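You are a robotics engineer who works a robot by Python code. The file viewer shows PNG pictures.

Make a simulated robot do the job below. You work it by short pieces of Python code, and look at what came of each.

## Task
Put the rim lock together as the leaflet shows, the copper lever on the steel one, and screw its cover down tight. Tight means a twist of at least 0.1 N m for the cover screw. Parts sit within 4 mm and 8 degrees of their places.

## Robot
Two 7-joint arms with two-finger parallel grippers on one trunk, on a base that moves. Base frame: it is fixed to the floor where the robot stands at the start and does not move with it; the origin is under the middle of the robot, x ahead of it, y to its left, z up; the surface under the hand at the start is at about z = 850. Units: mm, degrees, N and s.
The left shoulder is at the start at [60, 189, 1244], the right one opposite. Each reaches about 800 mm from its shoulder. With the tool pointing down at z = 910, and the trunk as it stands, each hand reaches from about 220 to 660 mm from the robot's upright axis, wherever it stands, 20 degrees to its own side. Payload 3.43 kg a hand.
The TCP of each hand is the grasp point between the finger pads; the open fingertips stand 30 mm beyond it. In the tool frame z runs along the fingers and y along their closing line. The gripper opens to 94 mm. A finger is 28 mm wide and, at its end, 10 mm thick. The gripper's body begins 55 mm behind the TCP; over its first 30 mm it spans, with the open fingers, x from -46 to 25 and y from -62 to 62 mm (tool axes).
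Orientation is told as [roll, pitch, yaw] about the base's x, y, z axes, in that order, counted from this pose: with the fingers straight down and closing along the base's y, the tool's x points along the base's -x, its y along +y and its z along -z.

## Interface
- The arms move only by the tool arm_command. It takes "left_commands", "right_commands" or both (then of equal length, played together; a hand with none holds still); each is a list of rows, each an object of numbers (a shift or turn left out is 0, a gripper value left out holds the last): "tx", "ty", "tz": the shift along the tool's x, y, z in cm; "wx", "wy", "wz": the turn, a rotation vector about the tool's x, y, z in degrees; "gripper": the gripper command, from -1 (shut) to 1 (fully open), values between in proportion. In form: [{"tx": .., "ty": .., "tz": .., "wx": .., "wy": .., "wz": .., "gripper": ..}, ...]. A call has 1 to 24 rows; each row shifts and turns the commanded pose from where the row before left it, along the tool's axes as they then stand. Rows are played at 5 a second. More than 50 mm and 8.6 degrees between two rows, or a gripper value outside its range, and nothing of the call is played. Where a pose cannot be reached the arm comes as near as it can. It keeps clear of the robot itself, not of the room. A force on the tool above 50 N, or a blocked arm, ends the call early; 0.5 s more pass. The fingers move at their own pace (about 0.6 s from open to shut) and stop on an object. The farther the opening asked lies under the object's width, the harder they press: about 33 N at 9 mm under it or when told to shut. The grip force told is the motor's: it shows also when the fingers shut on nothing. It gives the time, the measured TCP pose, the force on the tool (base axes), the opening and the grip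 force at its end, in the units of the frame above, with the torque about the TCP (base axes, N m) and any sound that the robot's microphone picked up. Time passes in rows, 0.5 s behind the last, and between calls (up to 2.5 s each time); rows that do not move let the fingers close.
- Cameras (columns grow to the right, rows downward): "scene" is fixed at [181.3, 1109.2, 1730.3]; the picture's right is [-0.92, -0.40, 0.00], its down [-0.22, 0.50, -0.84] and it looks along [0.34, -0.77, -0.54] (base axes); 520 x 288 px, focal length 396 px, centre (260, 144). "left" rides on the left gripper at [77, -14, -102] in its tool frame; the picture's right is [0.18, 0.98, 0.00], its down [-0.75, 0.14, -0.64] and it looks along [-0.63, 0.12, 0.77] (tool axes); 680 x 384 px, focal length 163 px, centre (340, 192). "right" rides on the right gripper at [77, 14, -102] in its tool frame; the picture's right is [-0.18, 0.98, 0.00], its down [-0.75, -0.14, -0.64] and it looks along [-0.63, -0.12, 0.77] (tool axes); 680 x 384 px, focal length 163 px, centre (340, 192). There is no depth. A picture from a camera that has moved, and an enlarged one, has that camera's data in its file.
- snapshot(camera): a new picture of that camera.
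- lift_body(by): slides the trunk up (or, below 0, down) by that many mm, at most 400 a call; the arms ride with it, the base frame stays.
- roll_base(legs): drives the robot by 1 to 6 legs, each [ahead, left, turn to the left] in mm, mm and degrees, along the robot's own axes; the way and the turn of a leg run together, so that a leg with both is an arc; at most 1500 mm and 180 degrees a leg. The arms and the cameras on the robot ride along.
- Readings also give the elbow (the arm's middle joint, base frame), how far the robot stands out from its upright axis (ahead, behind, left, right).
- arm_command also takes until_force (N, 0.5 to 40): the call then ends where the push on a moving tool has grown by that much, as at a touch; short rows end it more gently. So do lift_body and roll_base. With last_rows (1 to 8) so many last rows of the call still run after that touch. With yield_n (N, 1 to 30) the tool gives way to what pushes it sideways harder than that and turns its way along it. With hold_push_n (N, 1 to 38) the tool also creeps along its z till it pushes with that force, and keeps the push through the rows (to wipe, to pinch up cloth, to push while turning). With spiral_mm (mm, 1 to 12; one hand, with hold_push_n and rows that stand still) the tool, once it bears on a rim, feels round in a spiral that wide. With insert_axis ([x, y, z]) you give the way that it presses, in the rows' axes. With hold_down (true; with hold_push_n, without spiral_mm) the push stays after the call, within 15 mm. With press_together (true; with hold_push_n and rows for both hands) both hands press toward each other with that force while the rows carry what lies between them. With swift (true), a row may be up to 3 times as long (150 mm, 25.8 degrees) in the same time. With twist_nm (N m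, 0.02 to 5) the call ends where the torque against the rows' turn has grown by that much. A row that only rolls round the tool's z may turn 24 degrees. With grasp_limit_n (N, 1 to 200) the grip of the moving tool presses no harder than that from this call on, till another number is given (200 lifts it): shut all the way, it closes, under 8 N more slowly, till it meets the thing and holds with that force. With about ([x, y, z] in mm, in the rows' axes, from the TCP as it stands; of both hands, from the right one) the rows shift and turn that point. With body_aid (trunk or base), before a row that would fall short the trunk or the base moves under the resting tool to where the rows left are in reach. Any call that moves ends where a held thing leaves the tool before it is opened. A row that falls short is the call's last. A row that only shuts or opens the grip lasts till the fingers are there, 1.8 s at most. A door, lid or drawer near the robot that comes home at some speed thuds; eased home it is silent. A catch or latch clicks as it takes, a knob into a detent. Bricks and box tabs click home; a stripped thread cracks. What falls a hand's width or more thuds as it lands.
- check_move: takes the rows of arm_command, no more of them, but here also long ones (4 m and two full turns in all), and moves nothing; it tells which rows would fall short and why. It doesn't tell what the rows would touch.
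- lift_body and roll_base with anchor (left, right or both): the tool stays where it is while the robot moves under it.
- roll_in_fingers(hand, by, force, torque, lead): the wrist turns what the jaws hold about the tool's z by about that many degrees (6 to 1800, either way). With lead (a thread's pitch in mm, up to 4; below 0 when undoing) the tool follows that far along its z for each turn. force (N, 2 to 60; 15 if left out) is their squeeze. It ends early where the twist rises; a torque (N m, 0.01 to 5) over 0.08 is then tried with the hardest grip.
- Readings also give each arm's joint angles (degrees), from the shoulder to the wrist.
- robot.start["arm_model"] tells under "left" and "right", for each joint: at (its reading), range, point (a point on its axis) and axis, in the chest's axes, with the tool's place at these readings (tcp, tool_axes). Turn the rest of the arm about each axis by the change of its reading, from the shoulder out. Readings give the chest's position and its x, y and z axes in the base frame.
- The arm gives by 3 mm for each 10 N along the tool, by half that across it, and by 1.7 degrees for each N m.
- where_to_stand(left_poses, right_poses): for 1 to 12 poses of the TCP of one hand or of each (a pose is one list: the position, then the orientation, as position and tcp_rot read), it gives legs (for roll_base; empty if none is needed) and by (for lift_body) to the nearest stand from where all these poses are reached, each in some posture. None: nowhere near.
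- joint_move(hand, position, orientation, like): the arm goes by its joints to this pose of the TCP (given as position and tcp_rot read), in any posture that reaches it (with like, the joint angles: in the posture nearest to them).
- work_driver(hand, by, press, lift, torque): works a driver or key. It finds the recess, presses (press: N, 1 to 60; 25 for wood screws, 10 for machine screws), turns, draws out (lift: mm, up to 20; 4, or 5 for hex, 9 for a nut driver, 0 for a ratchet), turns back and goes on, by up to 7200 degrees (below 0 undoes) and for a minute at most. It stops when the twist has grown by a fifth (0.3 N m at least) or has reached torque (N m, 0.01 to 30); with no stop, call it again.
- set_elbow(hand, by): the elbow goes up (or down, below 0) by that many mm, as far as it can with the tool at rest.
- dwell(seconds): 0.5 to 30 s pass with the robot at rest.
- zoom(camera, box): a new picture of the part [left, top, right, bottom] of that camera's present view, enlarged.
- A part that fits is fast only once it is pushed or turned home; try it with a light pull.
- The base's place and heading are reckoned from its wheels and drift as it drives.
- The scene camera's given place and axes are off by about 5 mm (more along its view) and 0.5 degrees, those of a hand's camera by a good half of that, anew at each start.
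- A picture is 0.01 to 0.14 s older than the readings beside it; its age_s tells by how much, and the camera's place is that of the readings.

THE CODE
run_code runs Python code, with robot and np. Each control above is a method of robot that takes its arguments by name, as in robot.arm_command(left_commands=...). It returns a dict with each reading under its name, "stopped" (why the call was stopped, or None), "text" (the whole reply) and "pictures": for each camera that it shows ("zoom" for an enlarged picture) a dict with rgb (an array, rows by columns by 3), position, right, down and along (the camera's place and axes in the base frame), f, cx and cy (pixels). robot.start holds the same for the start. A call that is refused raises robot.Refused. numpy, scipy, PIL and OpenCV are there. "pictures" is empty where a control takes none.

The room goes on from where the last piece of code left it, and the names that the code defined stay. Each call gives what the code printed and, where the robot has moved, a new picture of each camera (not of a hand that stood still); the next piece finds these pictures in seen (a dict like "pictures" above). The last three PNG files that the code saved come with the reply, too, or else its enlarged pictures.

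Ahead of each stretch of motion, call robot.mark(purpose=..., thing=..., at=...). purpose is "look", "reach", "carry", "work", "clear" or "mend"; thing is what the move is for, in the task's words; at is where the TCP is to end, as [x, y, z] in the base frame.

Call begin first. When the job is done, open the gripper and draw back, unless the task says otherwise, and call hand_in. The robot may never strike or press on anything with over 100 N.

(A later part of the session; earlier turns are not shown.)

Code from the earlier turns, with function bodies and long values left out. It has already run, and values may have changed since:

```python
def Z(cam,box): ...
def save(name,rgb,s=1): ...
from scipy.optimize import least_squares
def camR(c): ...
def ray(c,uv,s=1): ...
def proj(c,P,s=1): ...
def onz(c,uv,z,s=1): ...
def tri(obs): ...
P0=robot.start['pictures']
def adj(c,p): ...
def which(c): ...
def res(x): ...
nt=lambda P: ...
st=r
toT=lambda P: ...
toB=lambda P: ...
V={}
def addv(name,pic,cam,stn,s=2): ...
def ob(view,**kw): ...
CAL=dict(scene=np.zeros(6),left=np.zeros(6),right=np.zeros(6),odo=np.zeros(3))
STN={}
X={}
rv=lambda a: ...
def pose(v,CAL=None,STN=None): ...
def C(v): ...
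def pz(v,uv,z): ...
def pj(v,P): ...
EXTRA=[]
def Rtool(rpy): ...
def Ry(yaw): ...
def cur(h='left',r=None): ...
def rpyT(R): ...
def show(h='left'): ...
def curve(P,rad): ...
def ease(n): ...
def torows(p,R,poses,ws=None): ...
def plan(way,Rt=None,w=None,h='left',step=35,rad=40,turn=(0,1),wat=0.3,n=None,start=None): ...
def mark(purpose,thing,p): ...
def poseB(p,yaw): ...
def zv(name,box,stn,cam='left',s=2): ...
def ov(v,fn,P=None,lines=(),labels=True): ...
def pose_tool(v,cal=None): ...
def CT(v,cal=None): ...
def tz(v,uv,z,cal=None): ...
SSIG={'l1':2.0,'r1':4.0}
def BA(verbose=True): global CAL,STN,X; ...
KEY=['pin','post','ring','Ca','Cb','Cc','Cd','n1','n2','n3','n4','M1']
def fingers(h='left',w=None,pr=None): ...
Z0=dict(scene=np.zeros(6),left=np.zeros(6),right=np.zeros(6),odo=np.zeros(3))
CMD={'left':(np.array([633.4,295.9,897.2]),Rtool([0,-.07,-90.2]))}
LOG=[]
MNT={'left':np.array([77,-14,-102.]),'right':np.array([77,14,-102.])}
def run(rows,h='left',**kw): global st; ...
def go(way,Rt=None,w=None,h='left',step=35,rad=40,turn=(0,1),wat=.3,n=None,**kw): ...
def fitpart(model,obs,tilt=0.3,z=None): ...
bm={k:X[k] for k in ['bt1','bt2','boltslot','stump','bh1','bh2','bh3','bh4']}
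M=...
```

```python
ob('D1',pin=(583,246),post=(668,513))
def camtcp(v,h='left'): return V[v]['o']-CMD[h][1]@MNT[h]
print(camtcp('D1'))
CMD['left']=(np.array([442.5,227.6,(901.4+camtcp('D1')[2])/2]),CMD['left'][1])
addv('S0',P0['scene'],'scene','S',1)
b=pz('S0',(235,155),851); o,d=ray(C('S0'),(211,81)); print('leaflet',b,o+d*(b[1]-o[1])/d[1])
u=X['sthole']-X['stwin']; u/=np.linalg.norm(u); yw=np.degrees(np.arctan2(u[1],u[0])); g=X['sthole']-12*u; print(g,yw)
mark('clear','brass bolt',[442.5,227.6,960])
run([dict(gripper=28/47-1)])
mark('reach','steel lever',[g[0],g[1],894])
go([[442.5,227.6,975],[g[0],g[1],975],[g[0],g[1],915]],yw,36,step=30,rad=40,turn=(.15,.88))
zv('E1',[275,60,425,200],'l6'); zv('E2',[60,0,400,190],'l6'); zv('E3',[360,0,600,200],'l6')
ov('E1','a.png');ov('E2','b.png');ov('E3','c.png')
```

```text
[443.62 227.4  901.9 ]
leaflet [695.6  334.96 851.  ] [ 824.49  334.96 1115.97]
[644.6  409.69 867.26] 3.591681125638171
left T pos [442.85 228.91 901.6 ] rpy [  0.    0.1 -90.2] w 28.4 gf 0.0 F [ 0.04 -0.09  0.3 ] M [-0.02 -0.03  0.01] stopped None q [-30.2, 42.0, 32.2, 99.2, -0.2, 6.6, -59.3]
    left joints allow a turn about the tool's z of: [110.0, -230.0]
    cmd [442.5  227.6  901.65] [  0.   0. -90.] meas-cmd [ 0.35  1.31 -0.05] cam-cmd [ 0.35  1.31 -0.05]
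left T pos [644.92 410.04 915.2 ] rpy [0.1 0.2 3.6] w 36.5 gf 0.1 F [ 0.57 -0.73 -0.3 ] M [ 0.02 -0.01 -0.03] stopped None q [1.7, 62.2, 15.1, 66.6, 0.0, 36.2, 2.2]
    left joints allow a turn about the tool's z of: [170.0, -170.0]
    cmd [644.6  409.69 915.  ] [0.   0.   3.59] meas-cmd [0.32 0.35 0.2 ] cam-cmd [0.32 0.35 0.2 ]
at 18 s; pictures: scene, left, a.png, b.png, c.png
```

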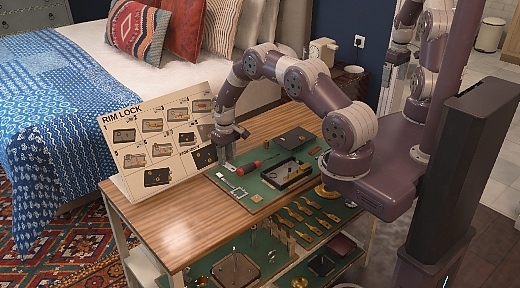

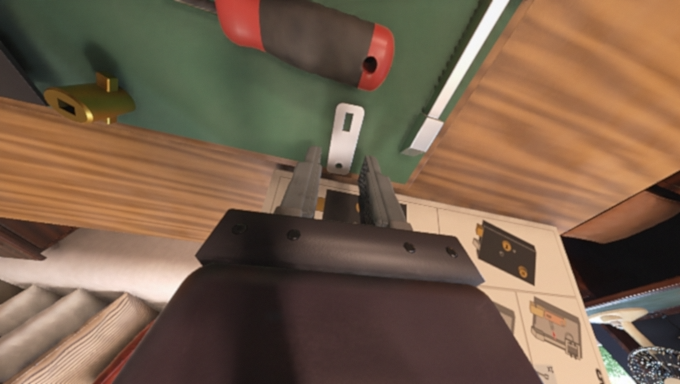

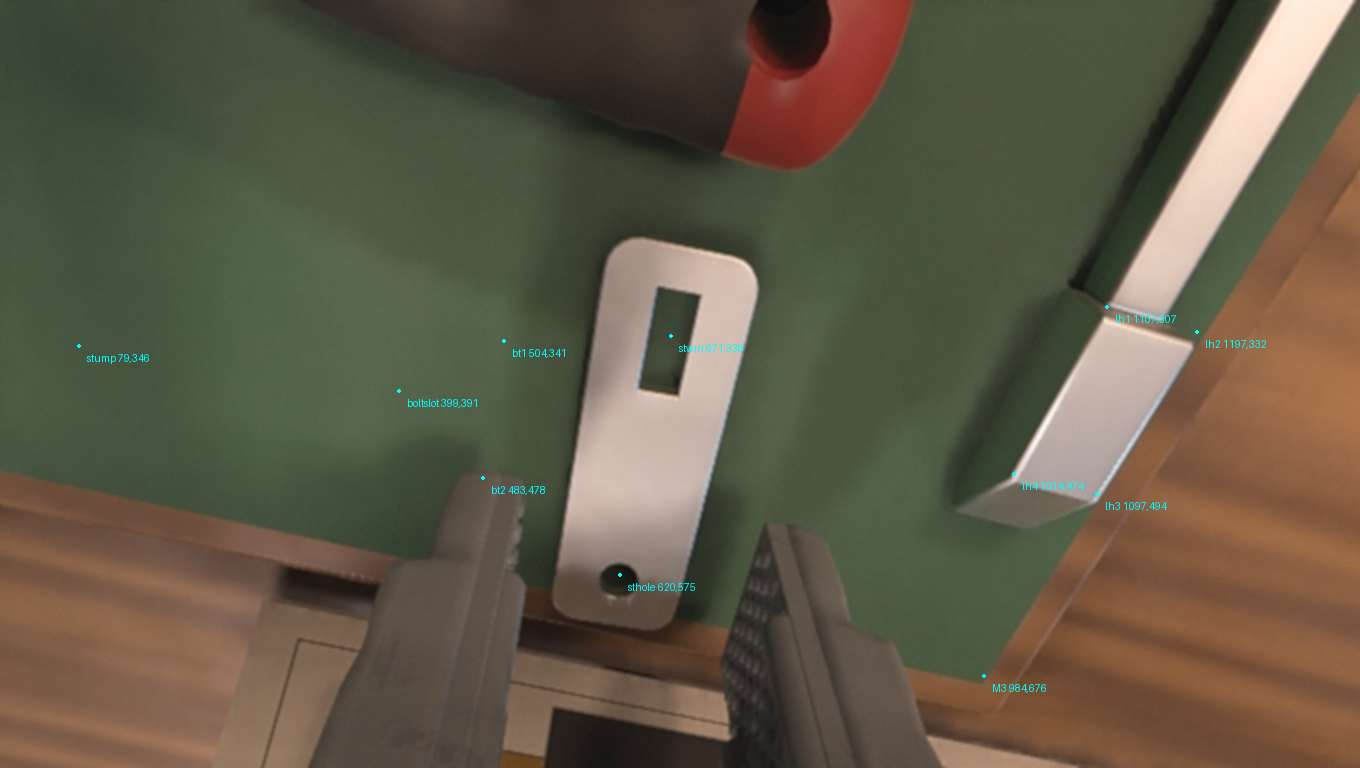

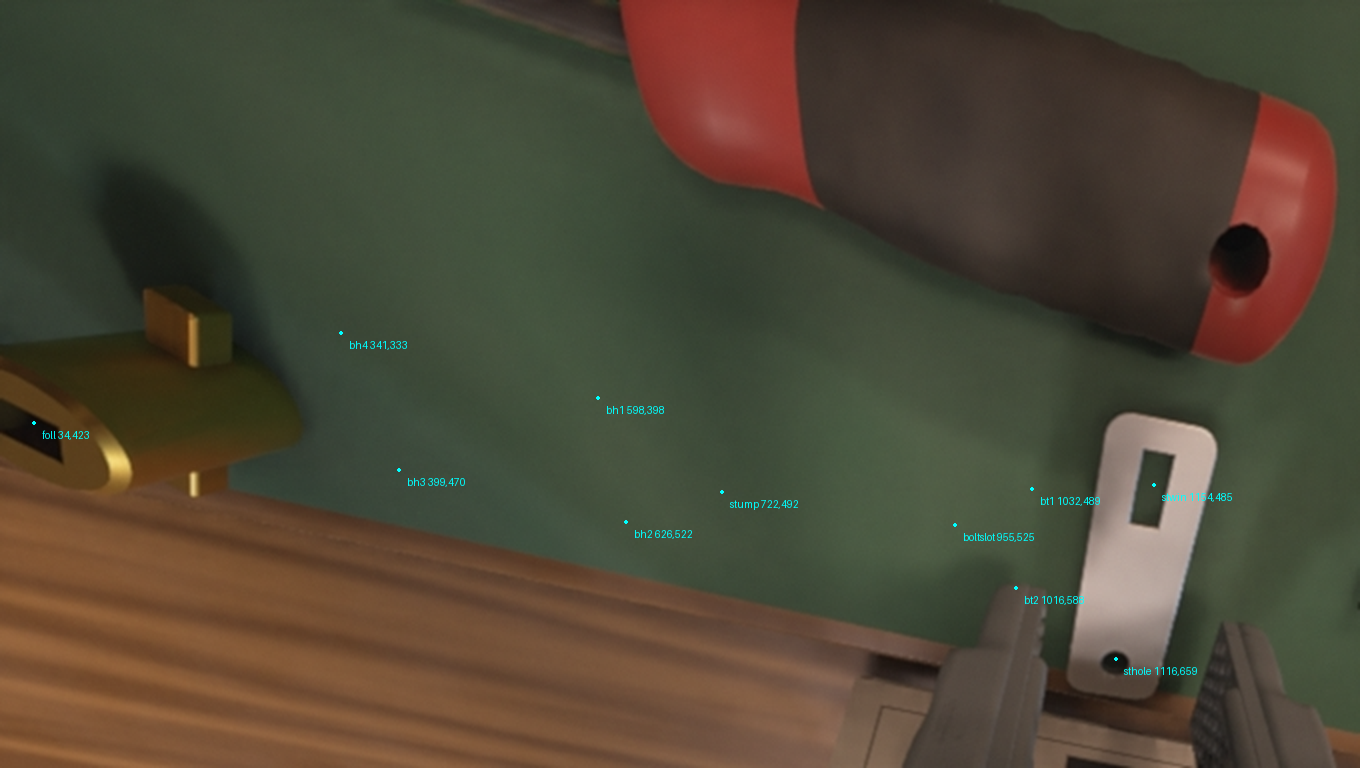

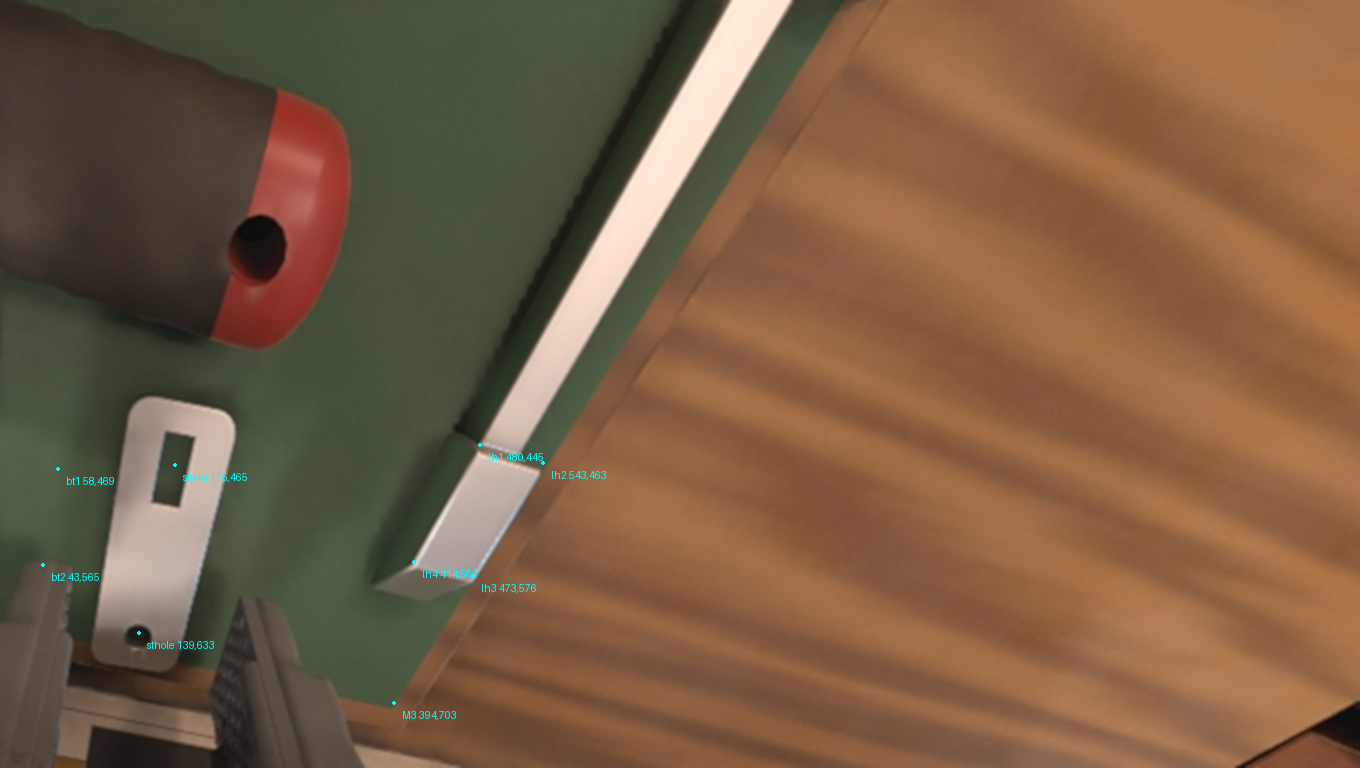

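```python
ob('E1',sthole=(619,579),stwin=(669,343),lh1=(1104,316),lh2=(1195,343),lh3=(1096,502),lh4=(1012,479),M3=(982,682))
for i in range(5,60): SSIG[f'l{i}']=np.array([3,3,3,1.5,1.5,1.5])
BA(['pin','post','sthole','stwin','M3','lh1','lh2','lh3','lh4','latchc1','latchc2','latchc3','latchc4']); print(STN['l6'])
zl=X['sthole'][2]
e=[pz('E1',q,zl) for q in [(604,275),(554,590),(758,295),(677,610)]]; print(e)
def intool(v,P):
    o,R=pose(v); ot,Rt=pose_tool(v); 
    ot=MNT[V[v]['cam']]+pose_tool(v,Z0)[1]@CAL[V[v]['cam']][:3]
    return ot+Rt@(R.T@(np.array(P)-o))
print('in tool',intool('E1',X['sthole']),intool('E1',X['stwin']),[intool('E1',q) for q in e])
```

```text
rms 0.5479237351993321 {'scene': array([ 0.29,  8.1 ,  1.56, -0.43, -0.07, -0.  ]), 'left': array([-0.88,  0.46,  3.88, -0.01, -0.02, -0.22]), 'right': array([-3.08, -0.4 , -2.01, -0.11,  0.17,  0.07]), 'odo': array([0.76, 2.55, 0.07])} sd left [0.41 1.43 1.74 0.11 0.11 0.11]
  outlier LA Ca [0.13 3.12]
  outlier R1 ring [-0.4   2.51]
M3 [663.62 491.7  863.21] [0.86 0.85 2.33]
post [469.41 264.81 887.08] [0.53 0.6  2.27]
pin [442.74 299.01 893.17] [0.53 0.58 2.27]
sthole [656.85 410.56 867.09] [0.76 0.73 2.32]
stwin [612.99 407.77 867.09] [0.68 0.67 2.32]
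latchc1 [470.84 453.05 867.51] [0.66 0.67 2.32]
latchc2 [470.71 493.01 867.48] [0.71 0.72 2.32]
latchc3 [518.58 452.99 867.5 ] [0.67 0.67 2.32]
latchc4 [518.3  493.53 867.5 ] [0.72 0.72 2.32]
lh1 [590.48 465.54 879.05] [0.73 0.72 2.31]
lh2 [590.33 480.36 879.05] [0.75 0.75 2.31]
lh3 [616.13 480.77 879.04] [0.78 0.77 2.31]
lh4 [616.25 465.7  879.02] [0.76 0.75 2.31]
[-0.51  0.06 -0.25 -0.02  0.01  0.04]
[array([605.95, 395.36, 867.09]), array([662.06, 399.09, 867.09]), array([602.78, 418.94, 867.09]), array([660.48, 423.13, 867.09])]
in tool [-12.69   0.41  48.55] [31.25  0.41 48.71] [array([ 39.07, -11.53,  48.72]), array([-17.17, -11.37,  48.51]), array([40.74, 12.21, 48.77]), array([-17.11,  12.72,  48.55])]
at 18 s; pictures: none, as the robot has not moved
```

```python
p,R=CMD['left']; g=p+R@np.array([0,0.4,0])
mark('reach','steel lever',[g[0],g[1],893.5])
go([[g[0],g[1],890]],step=3.5,until_force=2.5)
zv('G0',[290,90,410,200],'l7'); print(camtcp('G0'))
```

```text
left T pos [645.87 410.38 893.  ] rpy [0.1 0.2 3.6] w 36.5 gf 0.1 F [ 0.16 -1.03  0.5 ] M [-0.    0.01  0.03] stopped stopped in row 10 (left hand): the force on the tool changed by as much as was asked; the commanded pose now lies on the row's line, as far along as the tool got q [1.7, 65.8, 15.2, 64.1, 0.1, 35.0, 2.1]
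    left joints allow a turn about the tool's z of: [170.0, -170.0]
    stopped in row 10 (left hand): the force on the tool changed by as much as was asked; the commanded pose now lies on the row's line, as far along as the tool got
    cmd [644.57 410.09 890.  ] [0.   0.   3.59] meas-cmd [1.3  0.29 3.  ] cam-cmd [1.3  0.29 3.  ]
[644.54 408.56 891.7 ]
at 21 s; pictures: scene, left, 085_zoom.png
```

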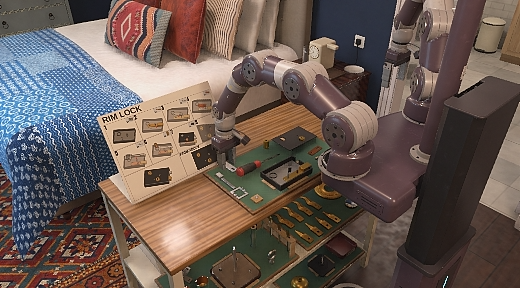

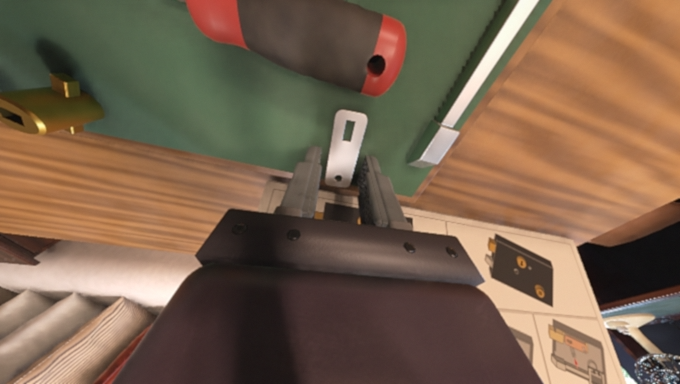

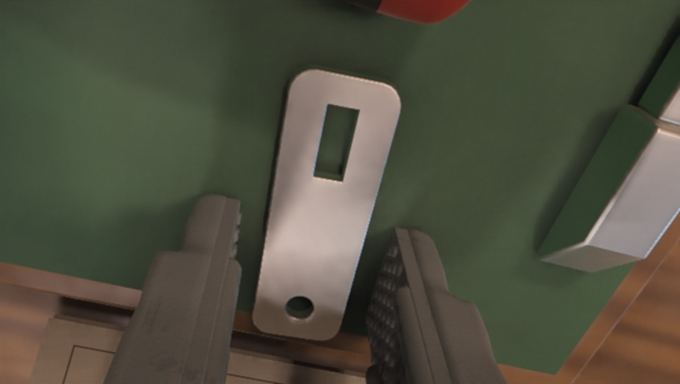

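```python
CMD['left']=(np.array([g[0],g[1],892.4]),CMD['left'][1])
run([dict(tz=-.03,gripper=-1),dict()])
zv('G1',[290,90,410,200],'l7b')
if 20<st['left_width']<25:
    mark('carry','steel lever',[442.7,286.3,899.5])
    go([[g[0],g[1],950],[442.7,286.3,960],[442.7,286.3,927]],90,step=25,rad=35,turn=(.15,.9))
    zv('G2',[290,90,410,200],'l8'); zv('G3',[170,20,430,215],'l8')
    ov('G1','a.png',P={}); ov('G2','b.png'); ov('G3','c.png')
```

```text
left T pos [646.14 410.51 893.2 ] rpy [0.2 0.2 3.6] w 23.1 gf 33.2 F [-0.29  0.86 -0.2 ] M [-0.01  0.    0.02] stopped None q [1.7, 65.9, 15.1, 64.0, 0.0, 35.2, 2.2]
    left joints allow a turn about the tool's z of: [170.0, -170.0]
    cmd [644.57 410.09 892.7 ] [0.   0.   3.59] meas-cmd [1.57 0.42 0.5 ] cam-cmd [1.57 0.42 0.5 ]
left T pos [442.44 287.12 926.6 ] rpy [ 0.1  0.2 90. ] w 23.1 gf 32.8 F [-0.34 -1.16  0.3 ] M [-0.02  0.02 -0.02] stopped None q [-20.8, 34.1, 35.8, 104.9, 2.1, 5.2, 109.0]
    left joints allow a turn about the tool's z of: [360.0, -220.0]
    cmd [442.7 286.3 927. ] [ 0.  0. 90.] meas-cmd [-0.26  0.82 -0.4 ] cam-cmd [-0.26  0.82 -0.4 ]
at 26 s; pictures: scene, left, a.png, b.png, c.png
```

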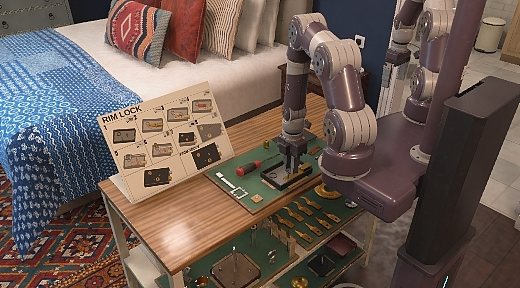

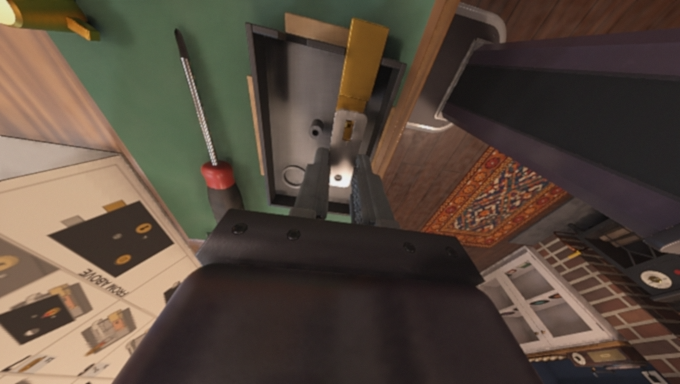

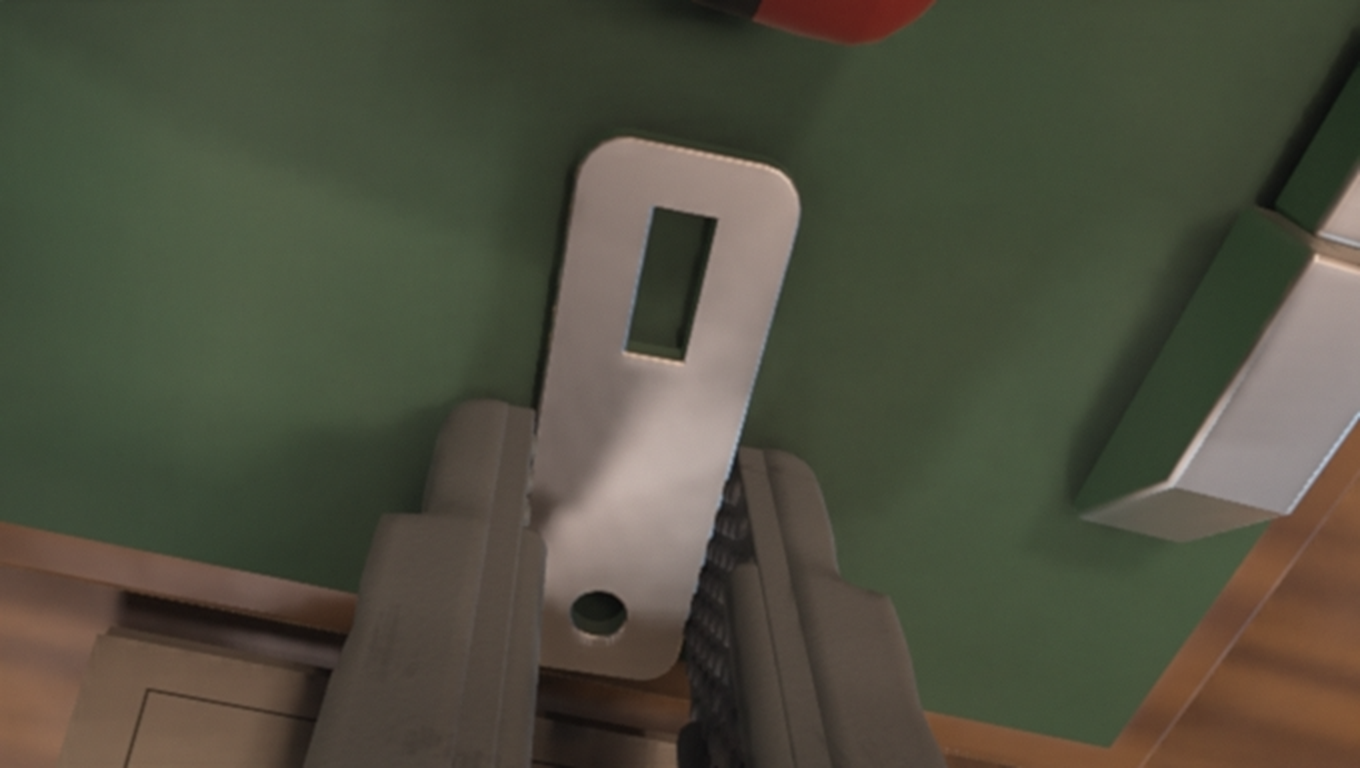

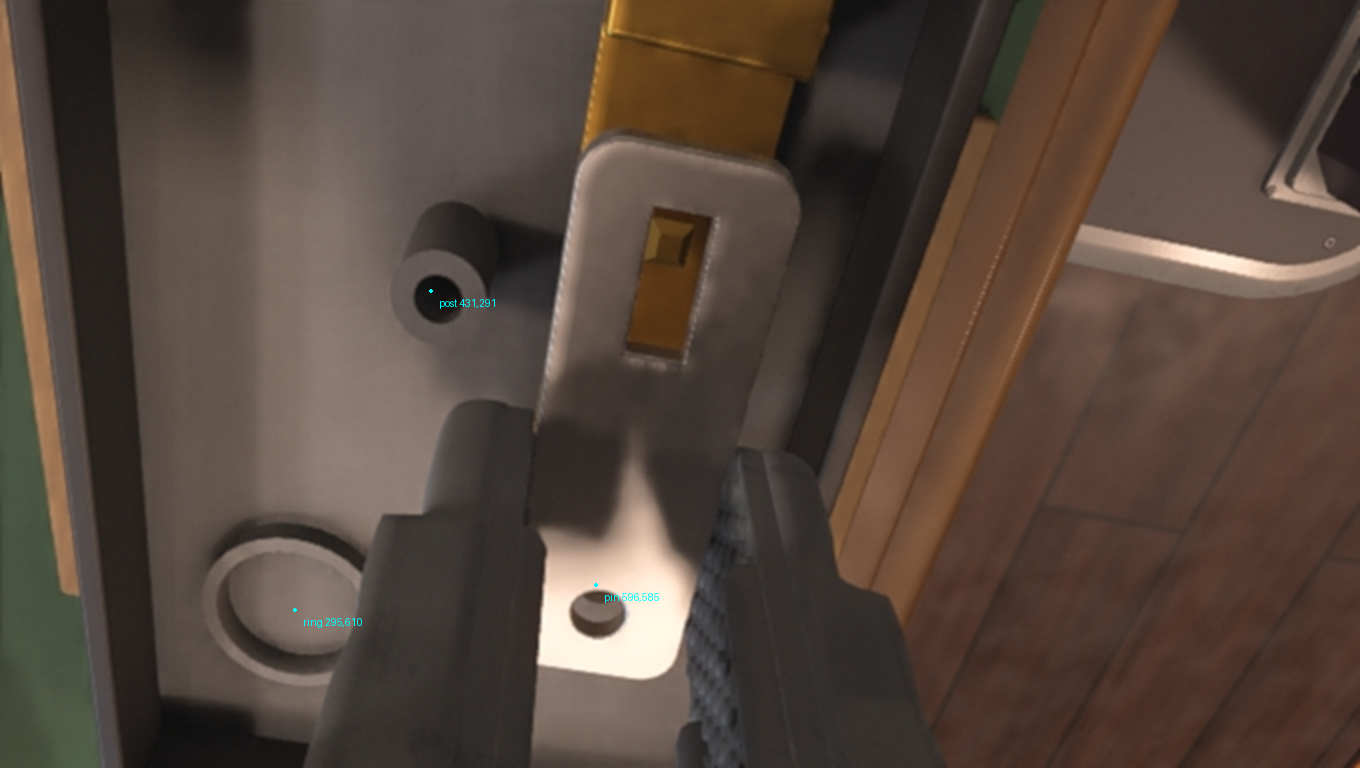

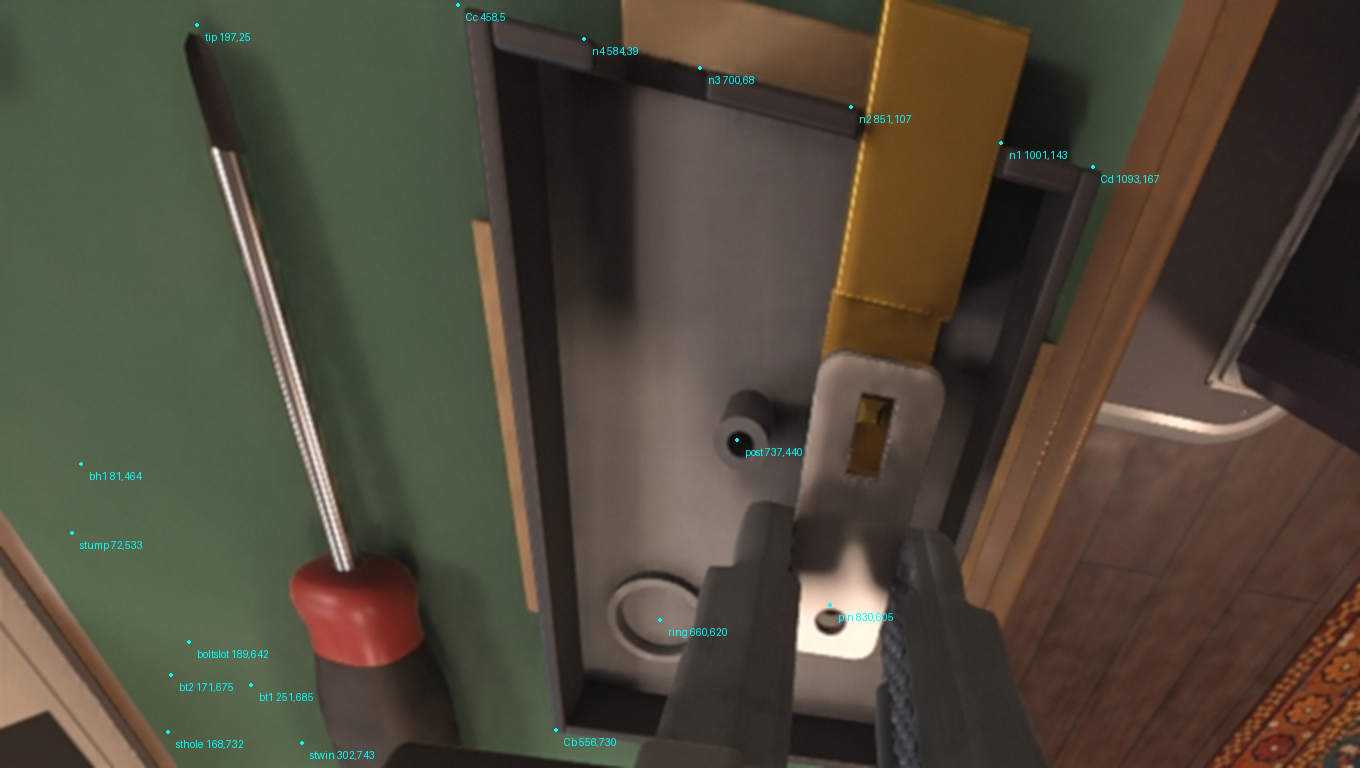

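```python
ob('G2',post=(438,299)); ob('G3',Cc=(465,7),n4=(592,42),n3=(706,72),n2=(858,111),n1=(1008,146),Cd=(1100,171),Cb=(559,733))
ob('G1',lh1=(1315,254),lh4=(1170,484),lh3=(1289,515),M3=(1109,748),sthole=(598,614),stwin=(668,288))
EXTRA.append(lambda P,cal,stn:(P['M3'][2]-862.6)/.6)
BA(KEY+['sthole','stwin']); print(STN['l8'],STN['l7b'])
dz=pose('G1')[0][2]-X['sthole'][2]; zl=pose('G2')[0][2]-dz; print(dz,zl)
def quadc(v,q,z): return np.mean([pz(v,a,z) for a in q],0)
hole=pz('G2',(598,614),zl); win=quadc('G2',[(652,206),(718,217),(685,363),(623,353)],zl)
zs=X['stump'][2]+3.3
print('hole',hole,'pin',X['pin'],'win',win,'stump',pz('G2',(670,243),zs),'len',np.linalg.norm(hole-win))
circ=lambda c,r_:[np.array(c)+[r_*np.cos(a),r_*np.sin(a),0] for a in np.linspace(0,2*np.pi,40)]
zv('G4',[318,162,358,188],'l8'); ov('G4','a.png',P={},lines=[circ(hole,3.8),circ(X['pin'],2),circ(X['pin']-[0,0,2],3.2)])
```

```text
rms 0.5452462680933132 {'scene': array([-1.81,  8.28,  2.85, -0.44,  0.04,  0.04]), 'left': array([-0.84,  0.54,  4.42,  0.03, -0.08, -0.15]), 'right': array([-3.17, -1.1 , -2.16, -0.08,  0.12,  0.12]), 'odo': array([0.38, 2.78, 0.04])} sd left [0.31 0.6  0.65 0.1  0.1  0.11]
  outlier LA Ca [0.14 3.04]
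  outlier R1 ring [-0.33  2.52]
M1 [401.2   18.29 862.64] [0.86 0.86 0.61]
Ca [413.45 362.58 886.07] [0.52 0.51 0.65]
Cb [515.65 362.62 886.09] [0.42 0.39 0.64]
Cd [413.33 207.18 886.03] [0.51 0.51 0.65]
post [469.17 264.49 886.63] [0.41 0.4  0.66]
pin [442.54 298.68 892.71] [0.41 0.4  0.67]
ring [488.   326.74 871.31] [0.42 0.41 0.67]
sthole [656.62 409.74 866.5 ] [0.54 0.43 0.65]
stwin [612.91 406.97 866.52] [0.46 0.38 0.65]
Cc [516.06 206.69 886.03] [0.47 0.45 0.65]
n1 [429.87 207.   886.08] [0.51 0.5  0.65]
n2 [455.36 207.2  886.11] [0.48 0.47 0.65]
n3 [479.77 207.1  886.09] [0.47 0.46 0.65]
n4 [497.57 207.05 886.03] [0.46 0.45 0.65]
[ 0.78 -0.8  -0.83 -0.05 -0.02  0.01] [ 0.07  0.26  0.2   0.04 -0.02  0.01]
124.53669991068455 900.6796656279332
hole [443.48 297.2  900.68] pin [442.54 298.68 892.71] win [443.53 253.46 900.68] stump [442.43 254.53 881.7 ] len 43.73311917843098
at 26 s; pictures: a.png
```

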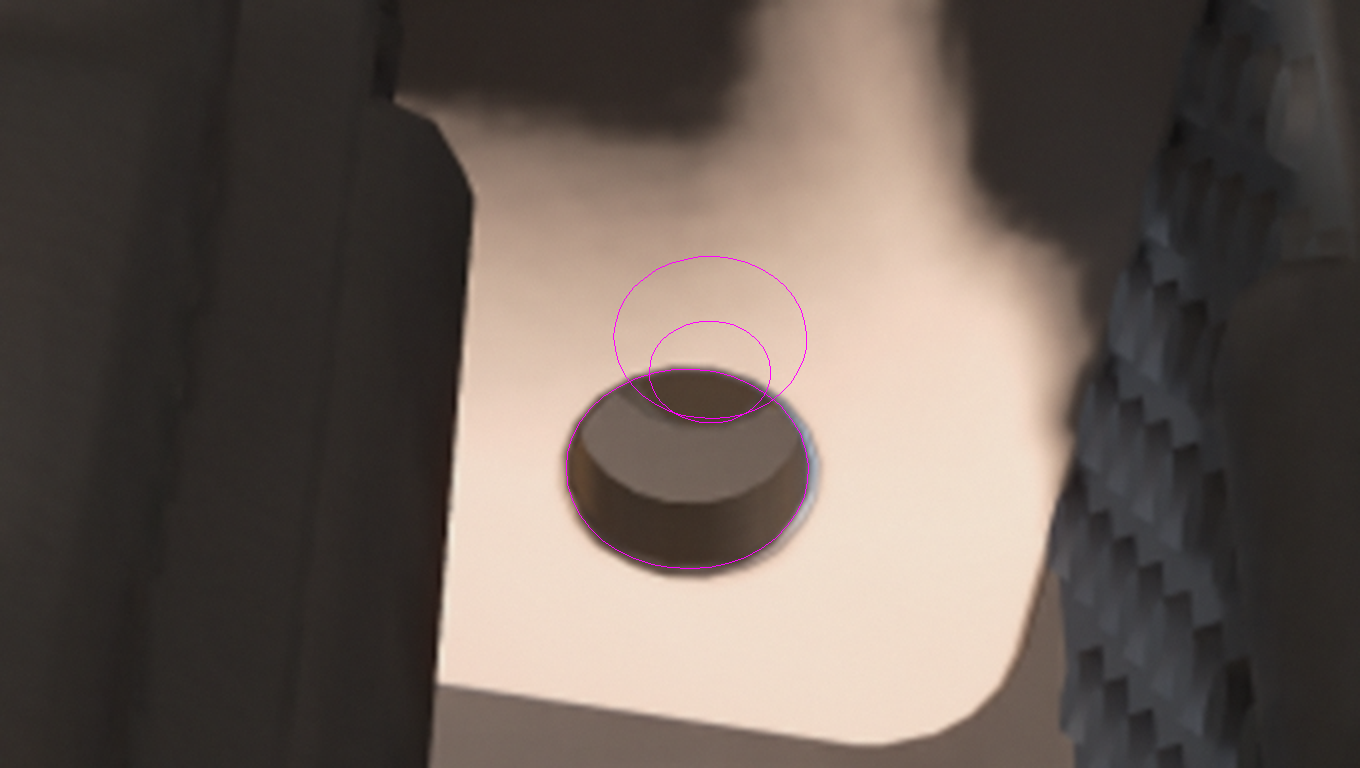

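```python
p=CMD['left'][0]+[-0.87,1.42,0]
mark('carry','steel lever',[p[0],p[1],899.4])
go([[p[0],p[1],925.2],[p[0],p[1],897.5]],step=4.5,rad=.8,until_force=3)
zv('H1',[270,70,420,210],'l9'); zv('H2',[245,148,332,196],'S','scene'); print(camtcp('H1')); ov('H1','a.png');ov('H2','b.png',P={})
```

```text
left T pos [442.31 287.39 901.4 ] rpy [ 0.1  0.2 90. ] w 23.1 gf 33.0 F [-0.14 -0.18 -0.6 ] M [ 0.02 -0.01  0.04] stopped stopped in row 10 (left hand): the force on the tool changed by as much as was asked; the commanded pose now lies on the row's line, as far along as the tool got q [-20.6, 38.1, 37.6, 101.6, 4.3, 2.7, 106.6]
    left joints allow a turn about the tool's z of: [360.0, -220.0]
    stopped in row 10 (left hand): the force on the tool changed by as much as was asked; the commanded pose now lies on the row's line, as far along as the tool got
    cmd [441.83 287.72 897.5 ] [ 0.  0. 90.] meas-cmd [ 0.48 -0.33  3.9 ] cam-cmd [ 0.48 -0.33  3.9 ]
[443.99 286.75 900.4 ]
at 28 s; pictures: scene, left, a.png, b.png
```

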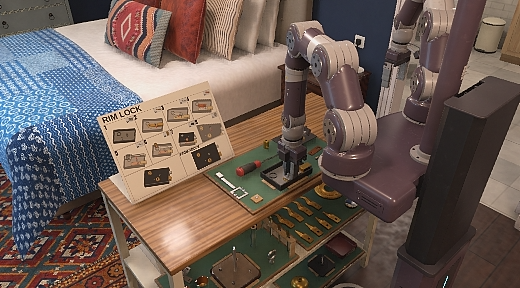

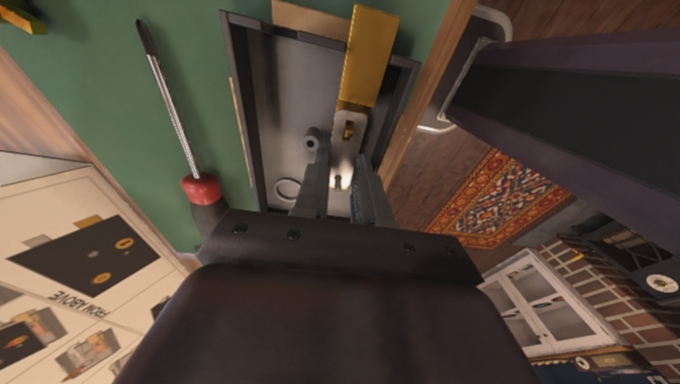

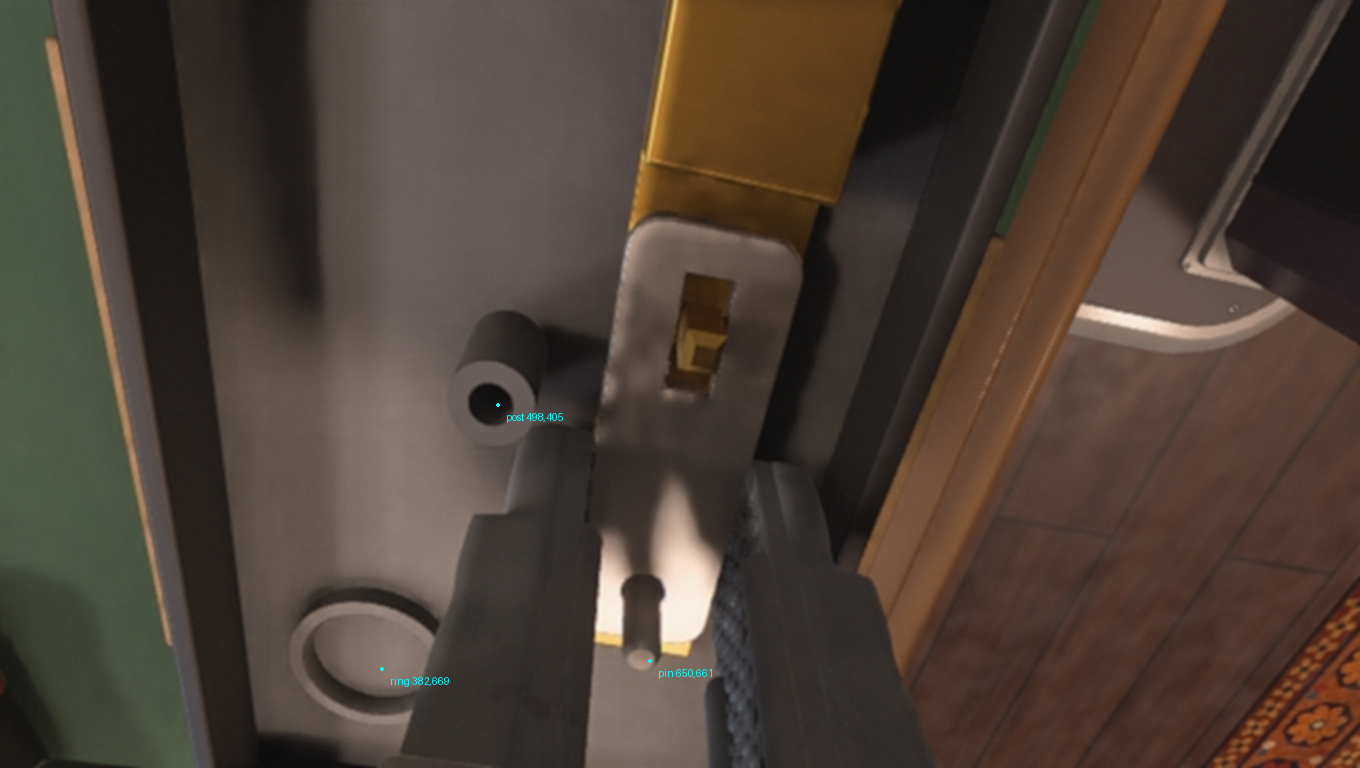

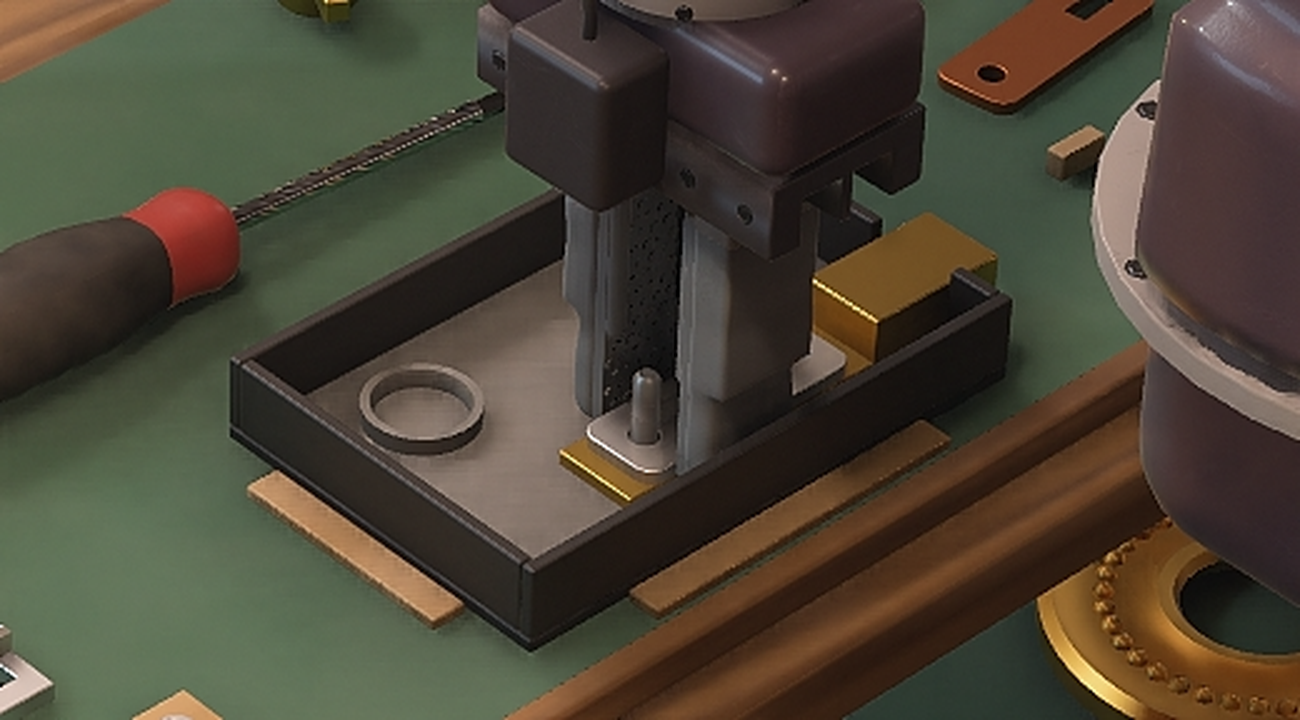

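```python
CASE={k:X[k].copy() for k in ['pin','post','ring','Ca','Cb','Cc','Cd','n1','n2','n3','n4']}
M=fitpart(CASE,[('H2','pin',(648,372)),('H2','ring',(421,403)),('H2','Ca',(531,569)),('H2','Cb',(230,361)),('H2','Cd',(1013,297))],z=('pin',CASE['pin'][2],.05),tilt=.02)
zv('H3',[170,0,430,215],'l9'); ov('H3','a.png')
for q in [(748,570),(765,580),(805,552),(789,544)]: print(pz('S3',q,862.6+7.5))
print(pz('S3',(765,600),862.6), X['cuhole'],X['cuwin'])
```

```text
fit [-0.87 -0.37 -0.    0.    0.   -0.26] res [-0.11 -0.05  0.84 -0.1   0.19  1.08 -0.17 -0.96 -0.76  0.01  0.01  0.06  0.01]
[461.39 138.84 870.1 ]
[455.7  138.86 870.1 ]
[457.29 122.3  870.1 ]
[462.27 122.71 870.1 ]
[456.63 136.97 862.6 ] [497.29 119.61 866.56] [502.43  75.91 866.55]
at 28 s; pictures: a.png
```

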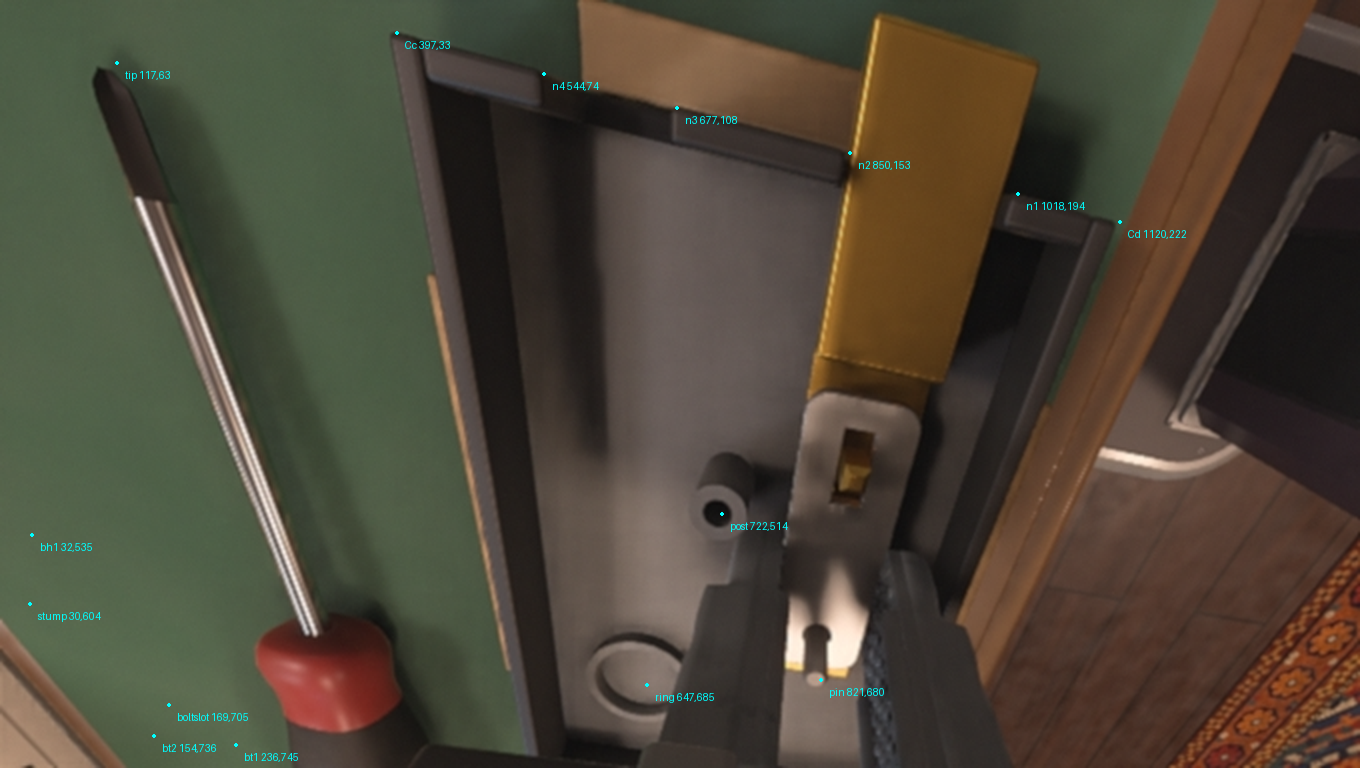

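```python
def resect(stn,obs,model=None,yaw=.6):
    model=model or CASE
    def f(x):
        STN[stn]=x; return np.concatenate([(pj(v,model[k])-uv)/2 for v,k,uv in obs]+[x[:3]/3,x[3:5]/.1,x[5:]/yaw])
    s=least_squares(f,np.zeros(6)); STN[stn]=s.x; print('resect',s.x,'res',s.fun[:-6])
resect('l9',[('H1','post',(490,403)),('H1','pin',(641,659)),('H3','Cc',(390,31)),('H3','n4',(541,73)),('H3','n3',(671,108)),('H3','n2',(845,153)),('H3','n1',(1010,193)),('H3','Cd',(1115,222))])
zl=pose('H1')[0][2]-dz; print('lever top',zl,'hole',pz('H1',(642,592),zl))
if zl<875.5:
    CMD['left']=(np.array([p[0],p[1],927-(900.68-zl)]),CMD['left'][1])
    u=X['cuhole']-X['cuwin']; u/=np.linalg.norm(u); yw=np.degrees(np.arctan2(u[1],u[0])); g=X['cuhole']-12*u; print(g,yw)
    mark('clear','steel lever',[p[0],p[1],950])
    run([dict(gripper=27.5/47-1)])
    mark('reach','copper lever',[g[0],g[1],893])
    go([[p[0],p[1],962],[g[0],g[1],962],[g[0],g[1],912]],yw,36,step=28,rad=32,turn=(.2,.88))
    zv('I1',[280,70,420,200],'l10'); zv('I2',[245,148,332,196],'S','scene'); zv('I3',[60,0,340,215],'l10')
    ov('I1','a.png');ov('I2','b.png',P={});ov('I3','c.png')
```

```text
resect [-0.87 -0.11  0.33  0.   -0.01  0.2 ] res [ 0.42 -0.12  0.89  0.2   0.59 -0.24 -1.3  -0.27  0.38 -0.28 -0.67 -0.07  0.67  0.7  -0.95  0.2 ]
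lever top 875.1318758100379 hole [442.88 298.37 875.13]
[498.69 107.69 866.56] 96.69681541571944
left T pos [443.8  288.21 900.4 ] rpy [ 0.2  0.2 90. ] w 27.2 gf 0.1 F [ 0.28  0.58 -0.1 ] M [ 0.   -0.01 -0.02] stopped None q [-20.5, 38.5, 37.2, 101.6, 3.5, 2.8, 107.2]
    left joints allow a turn about the tool's z of: [360.0, -220.0]
    cmd [441.83 287.72 901.45] [ 0.  0. 90.] meas-cmd [ 1.97  0.49 -1.05] cam-cmd [ 1.97  0.49 -1.05]
left T pos [499.37 106.53 912.8 ] rpy [ 0.   0.  96.5] w 36.0 gf 0.2 F [ 0.07 -0.85 -0.2 ] M [0.   0.   0.02] stopped None q [-39.9, 54.7, 21.5, 75.7, -0.1, 28.1, 136.9]
    left joints allow a turn about the tool's z of: [310.0, -30.0]
    cmd [498.69 107.69 912.  ] [ 0.   0.  96.7] meas-cmd [ 0.68 -1.17  0.8 ] cam-cmd [ 0.68 -1.17  0.8 ]
at 32 s; pictures: scene, left, a.png, b.png, c.png
```

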